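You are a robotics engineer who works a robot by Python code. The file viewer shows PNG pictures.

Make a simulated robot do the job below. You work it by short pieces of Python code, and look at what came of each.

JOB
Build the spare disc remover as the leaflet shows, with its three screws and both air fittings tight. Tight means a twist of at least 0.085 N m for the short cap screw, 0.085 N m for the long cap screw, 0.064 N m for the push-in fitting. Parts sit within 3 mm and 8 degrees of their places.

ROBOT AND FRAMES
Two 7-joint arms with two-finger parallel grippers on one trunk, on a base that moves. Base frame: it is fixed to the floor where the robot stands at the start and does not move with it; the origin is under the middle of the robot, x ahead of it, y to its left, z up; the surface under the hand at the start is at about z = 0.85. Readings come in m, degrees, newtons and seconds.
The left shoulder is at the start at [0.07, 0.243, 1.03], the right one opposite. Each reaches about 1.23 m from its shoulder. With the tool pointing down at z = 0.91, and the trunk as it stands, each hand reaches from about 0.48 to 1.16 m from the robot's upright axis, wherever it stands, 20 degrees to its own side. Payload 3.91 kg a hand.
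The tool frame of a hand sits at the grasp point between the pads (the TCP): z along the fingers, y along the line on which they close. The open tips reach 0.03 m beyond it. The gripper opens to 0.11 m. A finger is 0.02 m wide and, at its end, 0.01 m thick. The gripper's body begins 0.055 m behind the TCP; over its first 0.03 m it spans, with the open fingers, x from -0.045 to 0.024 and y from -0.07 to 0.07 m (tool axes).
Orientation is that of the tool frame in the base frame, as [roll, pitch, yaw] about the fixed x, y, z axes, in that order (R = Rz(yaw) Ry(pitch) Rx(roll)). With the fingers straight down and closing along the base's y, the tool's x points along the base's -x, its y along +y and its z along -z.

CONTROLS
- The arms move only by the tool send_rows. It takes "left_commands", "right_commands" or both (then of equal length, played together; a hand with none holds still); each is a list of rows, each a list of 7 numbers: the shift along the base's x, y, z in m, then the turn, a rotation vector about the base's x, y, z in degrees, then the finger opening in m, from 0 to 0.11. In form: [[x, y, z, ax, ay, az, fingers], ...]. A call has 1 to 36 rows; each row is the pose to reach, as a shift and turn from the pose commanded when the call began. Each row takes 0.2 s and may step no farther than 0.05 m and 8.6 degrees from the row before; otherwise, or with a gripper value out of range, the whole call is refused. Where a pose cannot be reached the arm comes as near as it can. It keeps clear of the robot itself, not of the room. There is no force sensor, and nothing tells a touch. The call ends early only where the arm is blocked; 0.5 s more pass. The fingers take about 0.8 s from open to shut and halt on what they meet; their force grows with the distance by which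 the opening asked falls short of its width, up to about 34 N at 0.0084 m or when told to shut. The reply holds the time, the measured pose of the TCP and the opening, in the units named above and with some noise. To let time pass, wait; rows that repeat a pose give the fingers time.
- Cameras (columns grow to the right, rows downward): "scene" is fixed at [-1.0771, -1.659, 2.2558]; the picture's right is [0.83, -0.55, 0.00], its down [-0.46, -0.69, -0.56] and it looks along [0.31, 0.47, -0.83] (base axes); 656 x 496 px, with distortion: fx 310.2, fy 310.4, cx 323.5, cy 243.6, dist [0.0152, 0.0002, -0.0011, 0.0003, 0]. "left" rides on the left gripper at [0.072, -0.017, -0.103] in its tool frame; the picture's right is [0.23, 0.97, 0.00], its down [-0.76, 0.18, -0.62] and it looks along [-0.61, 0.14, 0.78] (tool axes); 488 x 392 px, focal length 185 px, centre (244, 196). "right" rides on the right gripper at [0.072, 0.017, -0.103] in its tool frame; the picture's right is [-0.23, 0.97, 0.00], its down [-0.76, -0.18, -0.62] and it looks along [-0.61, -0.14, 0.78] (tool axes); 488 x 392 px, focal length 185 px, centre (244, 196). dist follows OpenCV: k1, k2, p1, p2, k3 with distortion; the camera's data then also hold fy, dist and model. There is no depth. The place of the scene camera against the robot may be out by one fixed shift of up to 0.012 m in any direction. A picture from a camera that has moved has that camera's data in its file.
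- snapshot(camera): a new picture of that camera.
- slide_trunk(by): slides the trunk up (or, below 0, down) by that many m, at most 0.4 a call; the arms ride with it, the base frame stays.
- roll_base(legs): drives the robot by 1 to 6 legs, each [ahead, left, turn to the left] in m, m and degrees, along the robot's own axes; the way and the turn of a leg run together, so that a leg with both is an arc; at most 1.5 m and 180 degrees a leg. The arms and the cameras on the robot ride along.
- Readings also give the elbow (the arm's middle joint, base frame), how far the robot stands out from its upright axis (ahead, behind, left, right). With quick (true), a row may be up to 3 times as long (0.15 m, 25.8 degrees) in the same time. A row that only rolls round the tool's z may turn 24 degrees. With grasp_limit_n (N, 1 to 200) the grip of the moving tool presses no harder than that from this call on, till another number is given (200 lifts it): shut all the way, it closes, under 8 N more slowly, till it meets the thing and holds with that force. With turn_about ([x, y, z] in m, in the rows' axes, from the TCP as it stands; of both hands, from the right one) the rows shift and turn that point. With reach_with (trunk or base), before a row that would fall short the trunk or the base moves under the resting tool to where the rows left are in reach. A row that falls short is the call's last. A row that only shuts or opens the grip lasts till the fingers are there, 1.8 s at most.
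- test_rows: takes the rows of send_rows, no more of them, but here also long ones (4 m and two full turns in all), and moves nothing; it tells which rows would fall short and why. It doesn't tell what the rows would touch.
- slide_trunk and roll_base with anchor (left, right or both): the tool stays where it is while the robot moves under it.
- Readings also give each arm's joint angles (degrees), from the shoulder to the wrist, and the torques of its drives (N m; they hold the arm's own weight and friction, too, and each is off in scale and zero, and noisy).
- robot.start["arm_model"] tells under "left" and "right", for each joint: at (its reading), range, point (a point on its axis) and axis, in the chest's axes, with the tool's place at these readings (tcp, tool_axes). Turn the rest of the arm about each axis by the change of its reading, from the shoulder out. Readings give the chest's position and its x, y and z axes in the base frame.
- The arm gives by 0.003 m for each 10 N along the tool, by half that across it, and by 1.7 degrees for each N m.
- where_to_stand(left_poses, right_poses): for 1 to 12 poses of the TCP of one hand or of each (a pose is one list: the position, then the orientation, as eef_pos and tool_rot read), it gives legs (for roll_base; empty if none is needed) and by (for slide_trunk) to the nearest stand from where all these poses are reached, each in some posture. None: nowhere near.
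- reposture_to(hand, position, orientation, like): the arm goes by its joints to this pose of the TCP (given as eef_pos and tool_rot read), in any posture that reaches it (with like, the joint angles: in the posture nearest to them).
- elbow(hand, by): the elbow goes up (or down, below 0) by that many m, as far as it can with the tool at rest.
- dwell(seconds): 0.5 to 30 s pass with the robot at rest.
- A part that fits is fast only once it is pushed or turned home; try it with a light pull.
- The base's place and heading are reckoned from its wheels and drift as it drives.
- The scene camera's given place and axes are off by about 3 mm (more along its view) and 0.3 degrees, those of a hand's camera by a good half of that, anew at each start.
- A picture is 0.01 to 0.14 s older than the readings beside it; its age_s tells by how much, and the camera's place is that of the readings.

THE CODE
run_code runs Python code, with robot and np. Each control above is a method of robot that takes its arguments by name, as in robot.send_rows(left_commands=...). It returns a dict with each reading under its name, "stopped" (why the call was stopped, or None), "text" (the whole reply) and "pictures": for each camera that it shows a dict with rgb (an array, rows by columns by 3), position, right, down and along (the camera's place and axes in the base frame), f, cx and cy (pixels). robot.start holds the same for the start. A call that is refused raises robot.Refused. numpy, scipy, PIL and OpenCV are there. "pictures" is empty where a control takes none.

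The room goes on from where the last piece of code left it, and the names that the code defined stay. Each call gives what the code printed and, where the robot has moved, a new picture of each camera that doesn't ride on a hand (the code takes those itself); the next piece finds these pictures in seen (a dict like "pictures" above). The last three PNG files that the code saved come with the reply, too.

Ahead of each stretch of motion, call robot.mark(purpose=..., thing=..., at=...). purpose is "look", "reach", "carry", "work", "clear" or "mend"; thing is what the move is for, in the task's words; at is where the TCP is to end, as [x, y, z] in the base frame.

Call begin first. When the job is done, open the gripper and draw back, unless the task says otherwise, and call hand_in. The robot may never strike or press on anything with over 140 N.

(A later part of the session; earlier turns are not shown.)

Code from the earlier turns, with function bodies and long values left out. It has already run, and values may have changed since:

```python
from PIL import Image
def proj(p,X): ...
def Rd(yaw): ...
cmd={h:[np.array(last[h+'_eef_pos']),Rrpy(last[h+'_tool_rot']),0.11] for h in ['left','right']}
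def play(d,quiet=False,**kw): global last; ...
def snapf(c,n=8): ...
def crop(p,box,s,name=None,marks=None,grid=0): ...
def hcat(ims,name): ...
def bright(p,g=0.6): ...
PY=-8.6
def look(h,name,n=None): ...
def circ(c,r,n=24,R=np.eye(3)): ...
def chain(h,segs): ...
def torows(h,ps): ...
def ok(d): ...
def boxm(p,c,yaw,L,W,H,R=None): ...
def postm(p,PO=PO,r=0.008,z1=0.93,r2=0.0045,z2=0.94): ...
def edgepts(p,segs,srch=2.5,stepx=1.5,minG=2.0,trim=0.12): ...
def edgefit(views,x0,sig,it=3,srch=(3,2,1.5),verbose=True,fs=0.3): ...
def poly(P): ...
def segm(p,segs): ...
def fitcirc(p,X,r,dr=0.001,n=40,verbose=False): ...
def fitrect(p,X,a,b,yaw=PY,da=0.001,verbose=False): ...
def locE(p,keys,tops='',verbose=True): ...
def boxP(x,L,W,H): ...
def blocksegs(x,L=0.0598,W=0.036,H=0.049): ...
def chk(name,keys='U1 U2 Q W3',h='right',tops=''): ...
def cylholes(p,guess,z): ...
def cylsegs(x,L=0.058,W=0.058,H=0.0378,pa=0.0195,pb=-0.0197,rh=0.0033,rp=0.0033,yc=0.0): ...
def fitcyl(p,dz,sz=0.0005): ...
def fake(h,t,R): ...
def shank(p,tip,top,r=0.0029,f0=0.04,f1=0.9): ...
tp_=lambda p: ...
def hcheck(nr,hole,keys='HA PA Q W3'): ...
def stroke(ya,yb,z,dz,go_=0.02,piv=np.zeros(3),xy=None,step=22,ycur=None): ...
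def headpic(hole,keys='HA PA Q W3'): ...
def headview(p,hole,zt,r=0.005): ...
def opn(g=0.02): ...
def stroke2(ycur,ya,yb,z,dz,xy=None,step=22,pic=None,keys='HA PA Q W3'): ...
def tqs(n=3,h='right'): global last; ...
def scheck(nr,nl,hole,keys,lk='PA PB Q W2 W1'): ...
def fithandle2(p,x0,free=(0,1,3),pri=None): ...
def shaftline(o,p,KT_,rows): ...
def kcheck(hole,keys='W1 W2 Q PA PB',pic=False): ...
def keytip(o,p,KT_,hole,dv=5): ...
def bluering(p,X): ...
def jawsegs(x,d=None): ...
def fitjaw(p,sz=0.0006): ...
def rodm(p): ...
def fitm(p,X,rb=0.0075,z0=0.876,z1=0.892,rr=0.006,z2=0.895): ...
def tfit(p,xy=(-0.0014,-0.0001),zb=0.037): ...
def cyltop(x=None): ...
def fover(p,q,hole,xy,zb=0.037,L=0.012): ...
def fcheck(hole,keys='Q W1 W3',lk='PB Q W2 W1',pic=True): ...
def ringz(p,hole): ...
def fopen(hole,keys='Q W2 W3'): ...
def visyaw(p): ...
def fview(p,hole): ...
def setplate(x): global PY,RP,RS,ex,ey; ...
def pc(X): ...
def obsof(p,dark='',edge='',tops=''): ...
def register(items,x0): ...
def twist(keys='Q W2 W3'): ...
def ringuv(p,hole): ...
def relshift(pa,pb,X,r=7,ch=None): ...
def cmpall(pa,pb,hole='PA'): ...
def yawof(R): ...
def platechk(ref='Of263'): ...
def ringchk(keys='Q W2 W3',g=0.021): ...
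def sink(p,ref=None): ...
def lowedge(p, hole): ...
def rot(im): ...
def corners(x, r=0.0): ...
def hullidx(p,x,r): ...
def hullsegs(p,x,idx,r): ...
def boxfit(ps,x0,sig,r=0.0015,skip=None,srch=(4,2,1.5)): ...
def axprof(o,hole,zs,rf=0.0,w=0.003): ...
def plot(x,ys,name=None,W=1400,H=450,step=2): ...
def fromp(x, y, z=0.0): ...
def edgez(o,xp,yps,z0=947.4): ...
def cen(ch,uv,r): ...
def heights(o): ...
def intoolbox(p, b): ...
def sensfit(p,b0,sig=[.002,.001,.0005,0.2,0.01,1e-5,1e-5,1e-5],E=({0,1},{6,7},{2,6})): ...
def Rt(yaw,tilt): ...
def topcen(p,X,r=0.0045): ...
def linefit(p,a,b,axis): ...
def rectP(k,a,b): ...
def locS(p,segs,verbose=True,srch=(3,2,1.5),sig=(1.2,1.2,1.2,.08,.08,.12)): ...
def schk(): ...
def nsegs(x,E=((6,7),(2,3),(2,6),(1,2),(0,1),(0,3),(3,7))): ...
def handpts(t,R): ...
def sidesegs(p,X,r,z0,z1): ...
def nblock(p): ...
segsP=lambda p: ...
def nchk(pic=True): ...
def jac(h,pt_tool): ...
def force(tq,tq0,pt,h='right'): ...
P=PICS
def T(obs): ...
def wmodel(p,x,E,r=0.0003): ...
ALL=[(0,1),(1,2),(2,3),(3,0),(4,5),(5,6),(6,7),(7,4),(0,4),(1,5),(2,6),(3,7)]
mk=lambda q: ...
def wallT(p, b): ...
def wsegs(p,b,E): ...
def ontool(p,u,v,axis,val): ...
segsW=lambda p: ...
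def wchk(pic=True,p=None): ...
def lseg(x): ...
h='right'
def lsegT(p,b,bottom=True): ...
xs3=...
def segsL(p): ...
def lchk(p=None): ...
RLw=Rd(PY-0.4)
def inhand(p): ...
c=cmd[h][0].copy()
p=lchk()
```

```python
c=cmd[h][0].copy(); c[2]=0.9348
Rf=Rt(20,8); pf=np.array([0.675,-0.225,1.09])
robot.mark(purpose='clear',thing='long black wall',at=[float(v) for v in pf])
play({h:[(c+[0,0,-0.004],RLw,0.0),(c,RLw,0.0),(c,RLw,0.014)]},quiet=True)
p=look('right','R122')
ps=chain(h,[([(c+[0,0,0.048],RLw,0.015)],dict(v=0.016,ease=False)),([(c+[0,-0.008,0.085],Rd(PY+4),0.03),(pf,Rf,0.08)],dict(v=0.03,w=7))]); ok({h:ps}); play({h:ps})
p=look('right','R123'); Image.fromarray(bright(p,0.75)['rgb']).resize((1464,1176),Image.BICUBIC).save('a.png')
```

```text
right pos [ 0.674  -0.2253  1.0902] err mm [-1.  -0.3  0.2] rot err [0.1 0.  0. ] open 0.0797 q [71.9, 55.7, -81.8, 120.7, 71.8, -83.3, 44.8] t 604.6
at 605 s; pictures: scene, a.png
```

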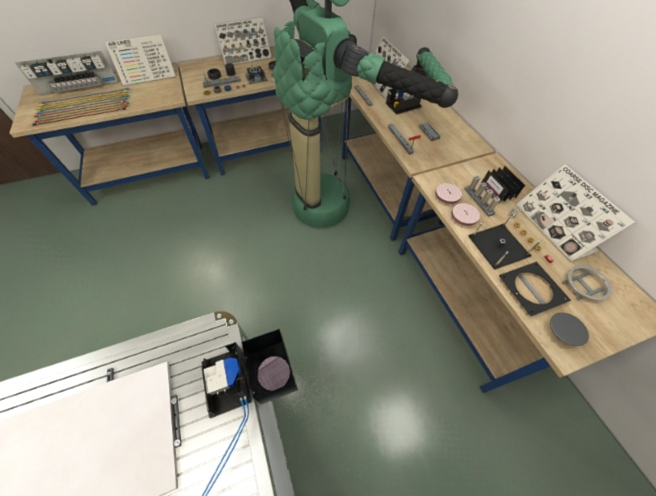

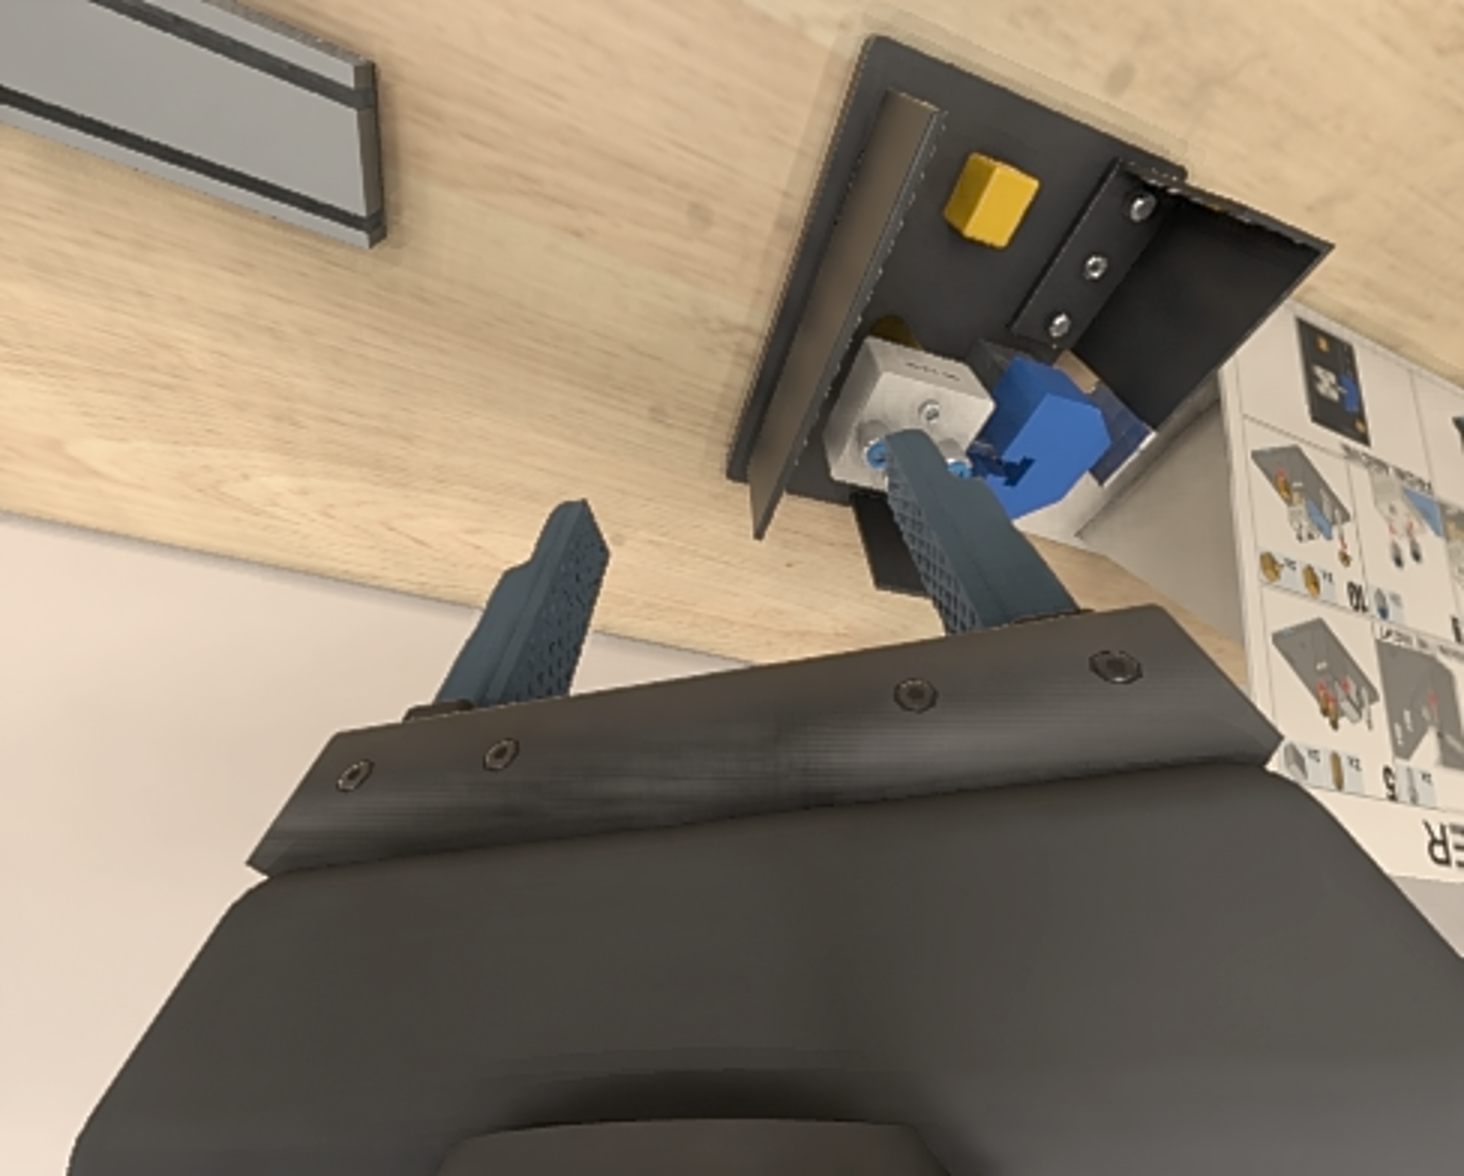

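```python
segs=poly([fromp(604.9,-72,863.3),fromp(605.0,25,863.3)])+poly(circ(fromp(651,62.5,877.5),0.0048,24))+poly([fromp(615,-81.3,848),fromp(825,-81.5,848)])+hullsegs(p,xs3,hullidx(p,xs3,0.0015),0.0015)
locS(p,segs)
xL=np.r_[fromp(718.7,-66.4,937.6),PY-0.2,0,0,0.1983,0.0056,0.0743]; xN=np.r_[fromp(821.1,32.4,954.2),PY+89.8,0,0,0.0467,0.0055,0.091]
q=P['R122']; locS(q,segsL(q)); Pn=corners(xL)
def lm(x):
    Pn=corners(x); return [(Pn[2],Pn[3]),(Pn[2],Pn[2]+(Pn[1]-Pn[2])*0.3),(Pn[3],Pn[3]+(Pn[0]-Pn[3])*0.3)]
idx=[e for e in hullidx(p,xL,0.0005)]
xf=edgefit([(p,lambda x:hullsegs(p,x,idx,0.0005)),(q,lm)],xL,[.002,.002,.002,1,2,1,1e-5,1e-5,1e-5]); print('long wall top',pc(xf[:3]),'yaw %.2f lean %.2f pitch %.2f'%(xf[3]-PY,xf[4],xf[5]))
mk=segm(p,wmodel(p,xL,ALL))+segm(p,wmodel(p,xN,ALL))
r=P['R114']; xZ=np.r_[fromp(795.6,65.2,954.6),PY+90,0,0,0.0198,0.02,0.022]; tip=[proj(r,np.array([fromp(795.6,75,947),fromp(795.6,91.5,947)]))]
hcat([crop(bright(p,0.6),(235,5,340,205),5,marks=mk),crop(bright(r,0.7),(410,195,485,250),10,marks=segm(r,wmodel(r,xZ,ALL))+tip)],'a.png')
s=snapf('scene',8); crop(s,(340,40,470,170),7,'b.png')
o=look('left','O35'); Image.fromarray(o['rgb']).resize((976,784),Image.BICUBIC).save('c.png')
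```

```text
R123 n 212 med 0.14 d [-1.23 -0.56  0.02 -0.01 -0.    0.08] t [ 701.4 -119.8 1089.8] yaw 20.06
R122 n 199 med 0.22 d [-1.45  0.61 -0.58  0.22  0.05  0.22] t [687.5 -66.6 934.1] yaw -9.10
edgefit n [219, 156] med res 0.14
long wall top [718.  -66.  938.4] yaw -0.28 lean -0.14 pitch 0.30
at 605 s; pictures: a.png, b.png, c.png
```

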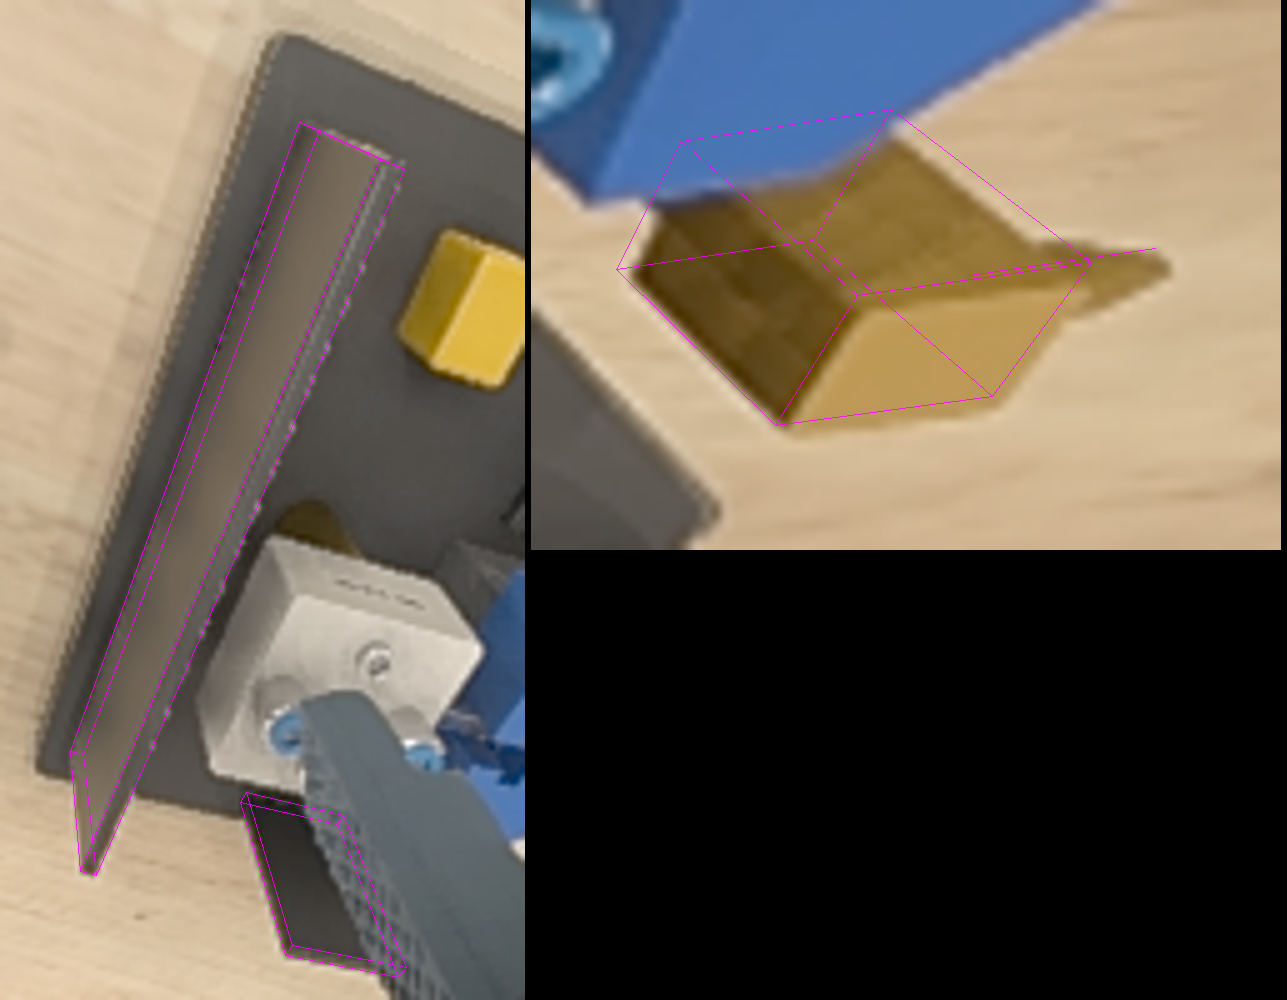

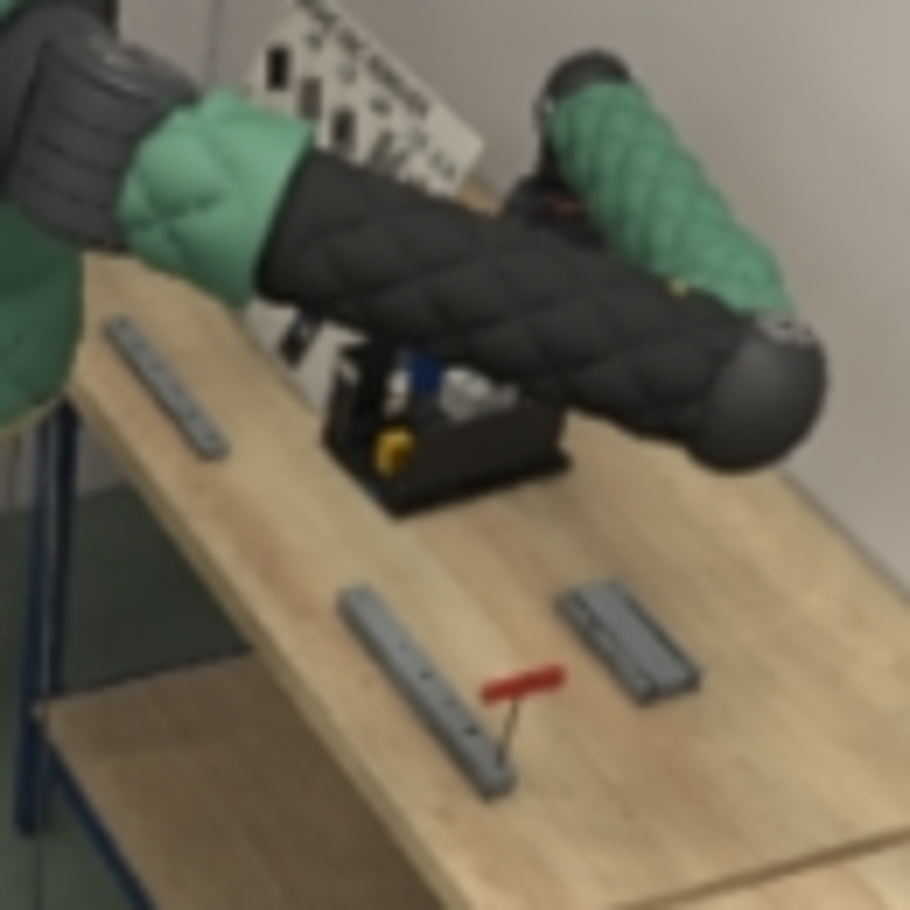

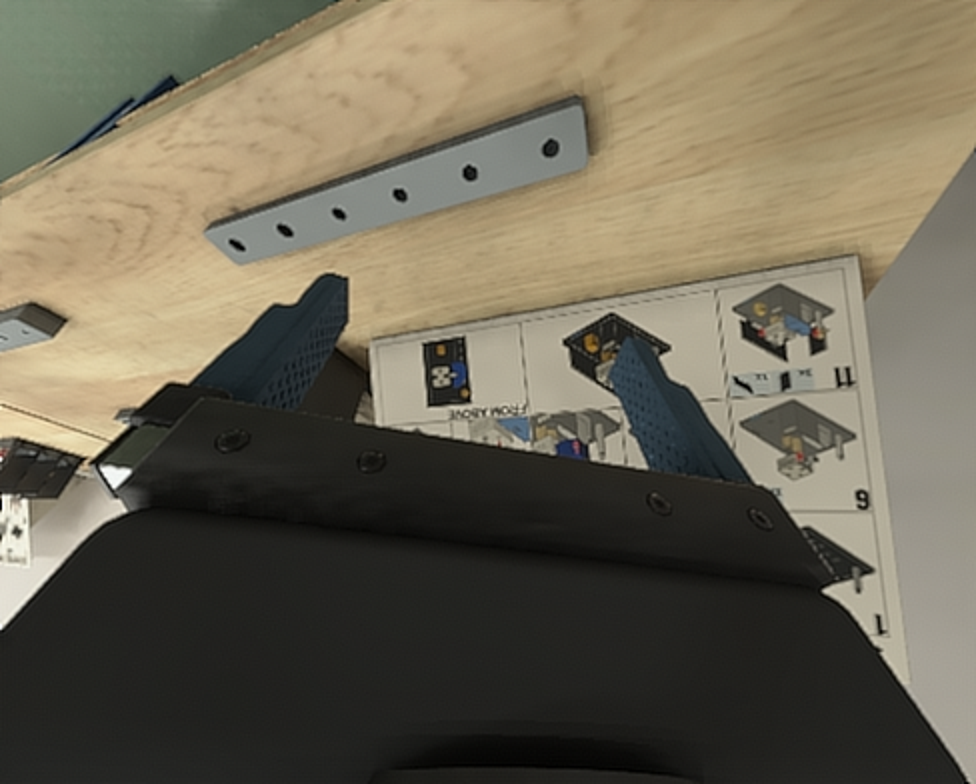

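Request:
hand_in()

```text
Handed in.
```

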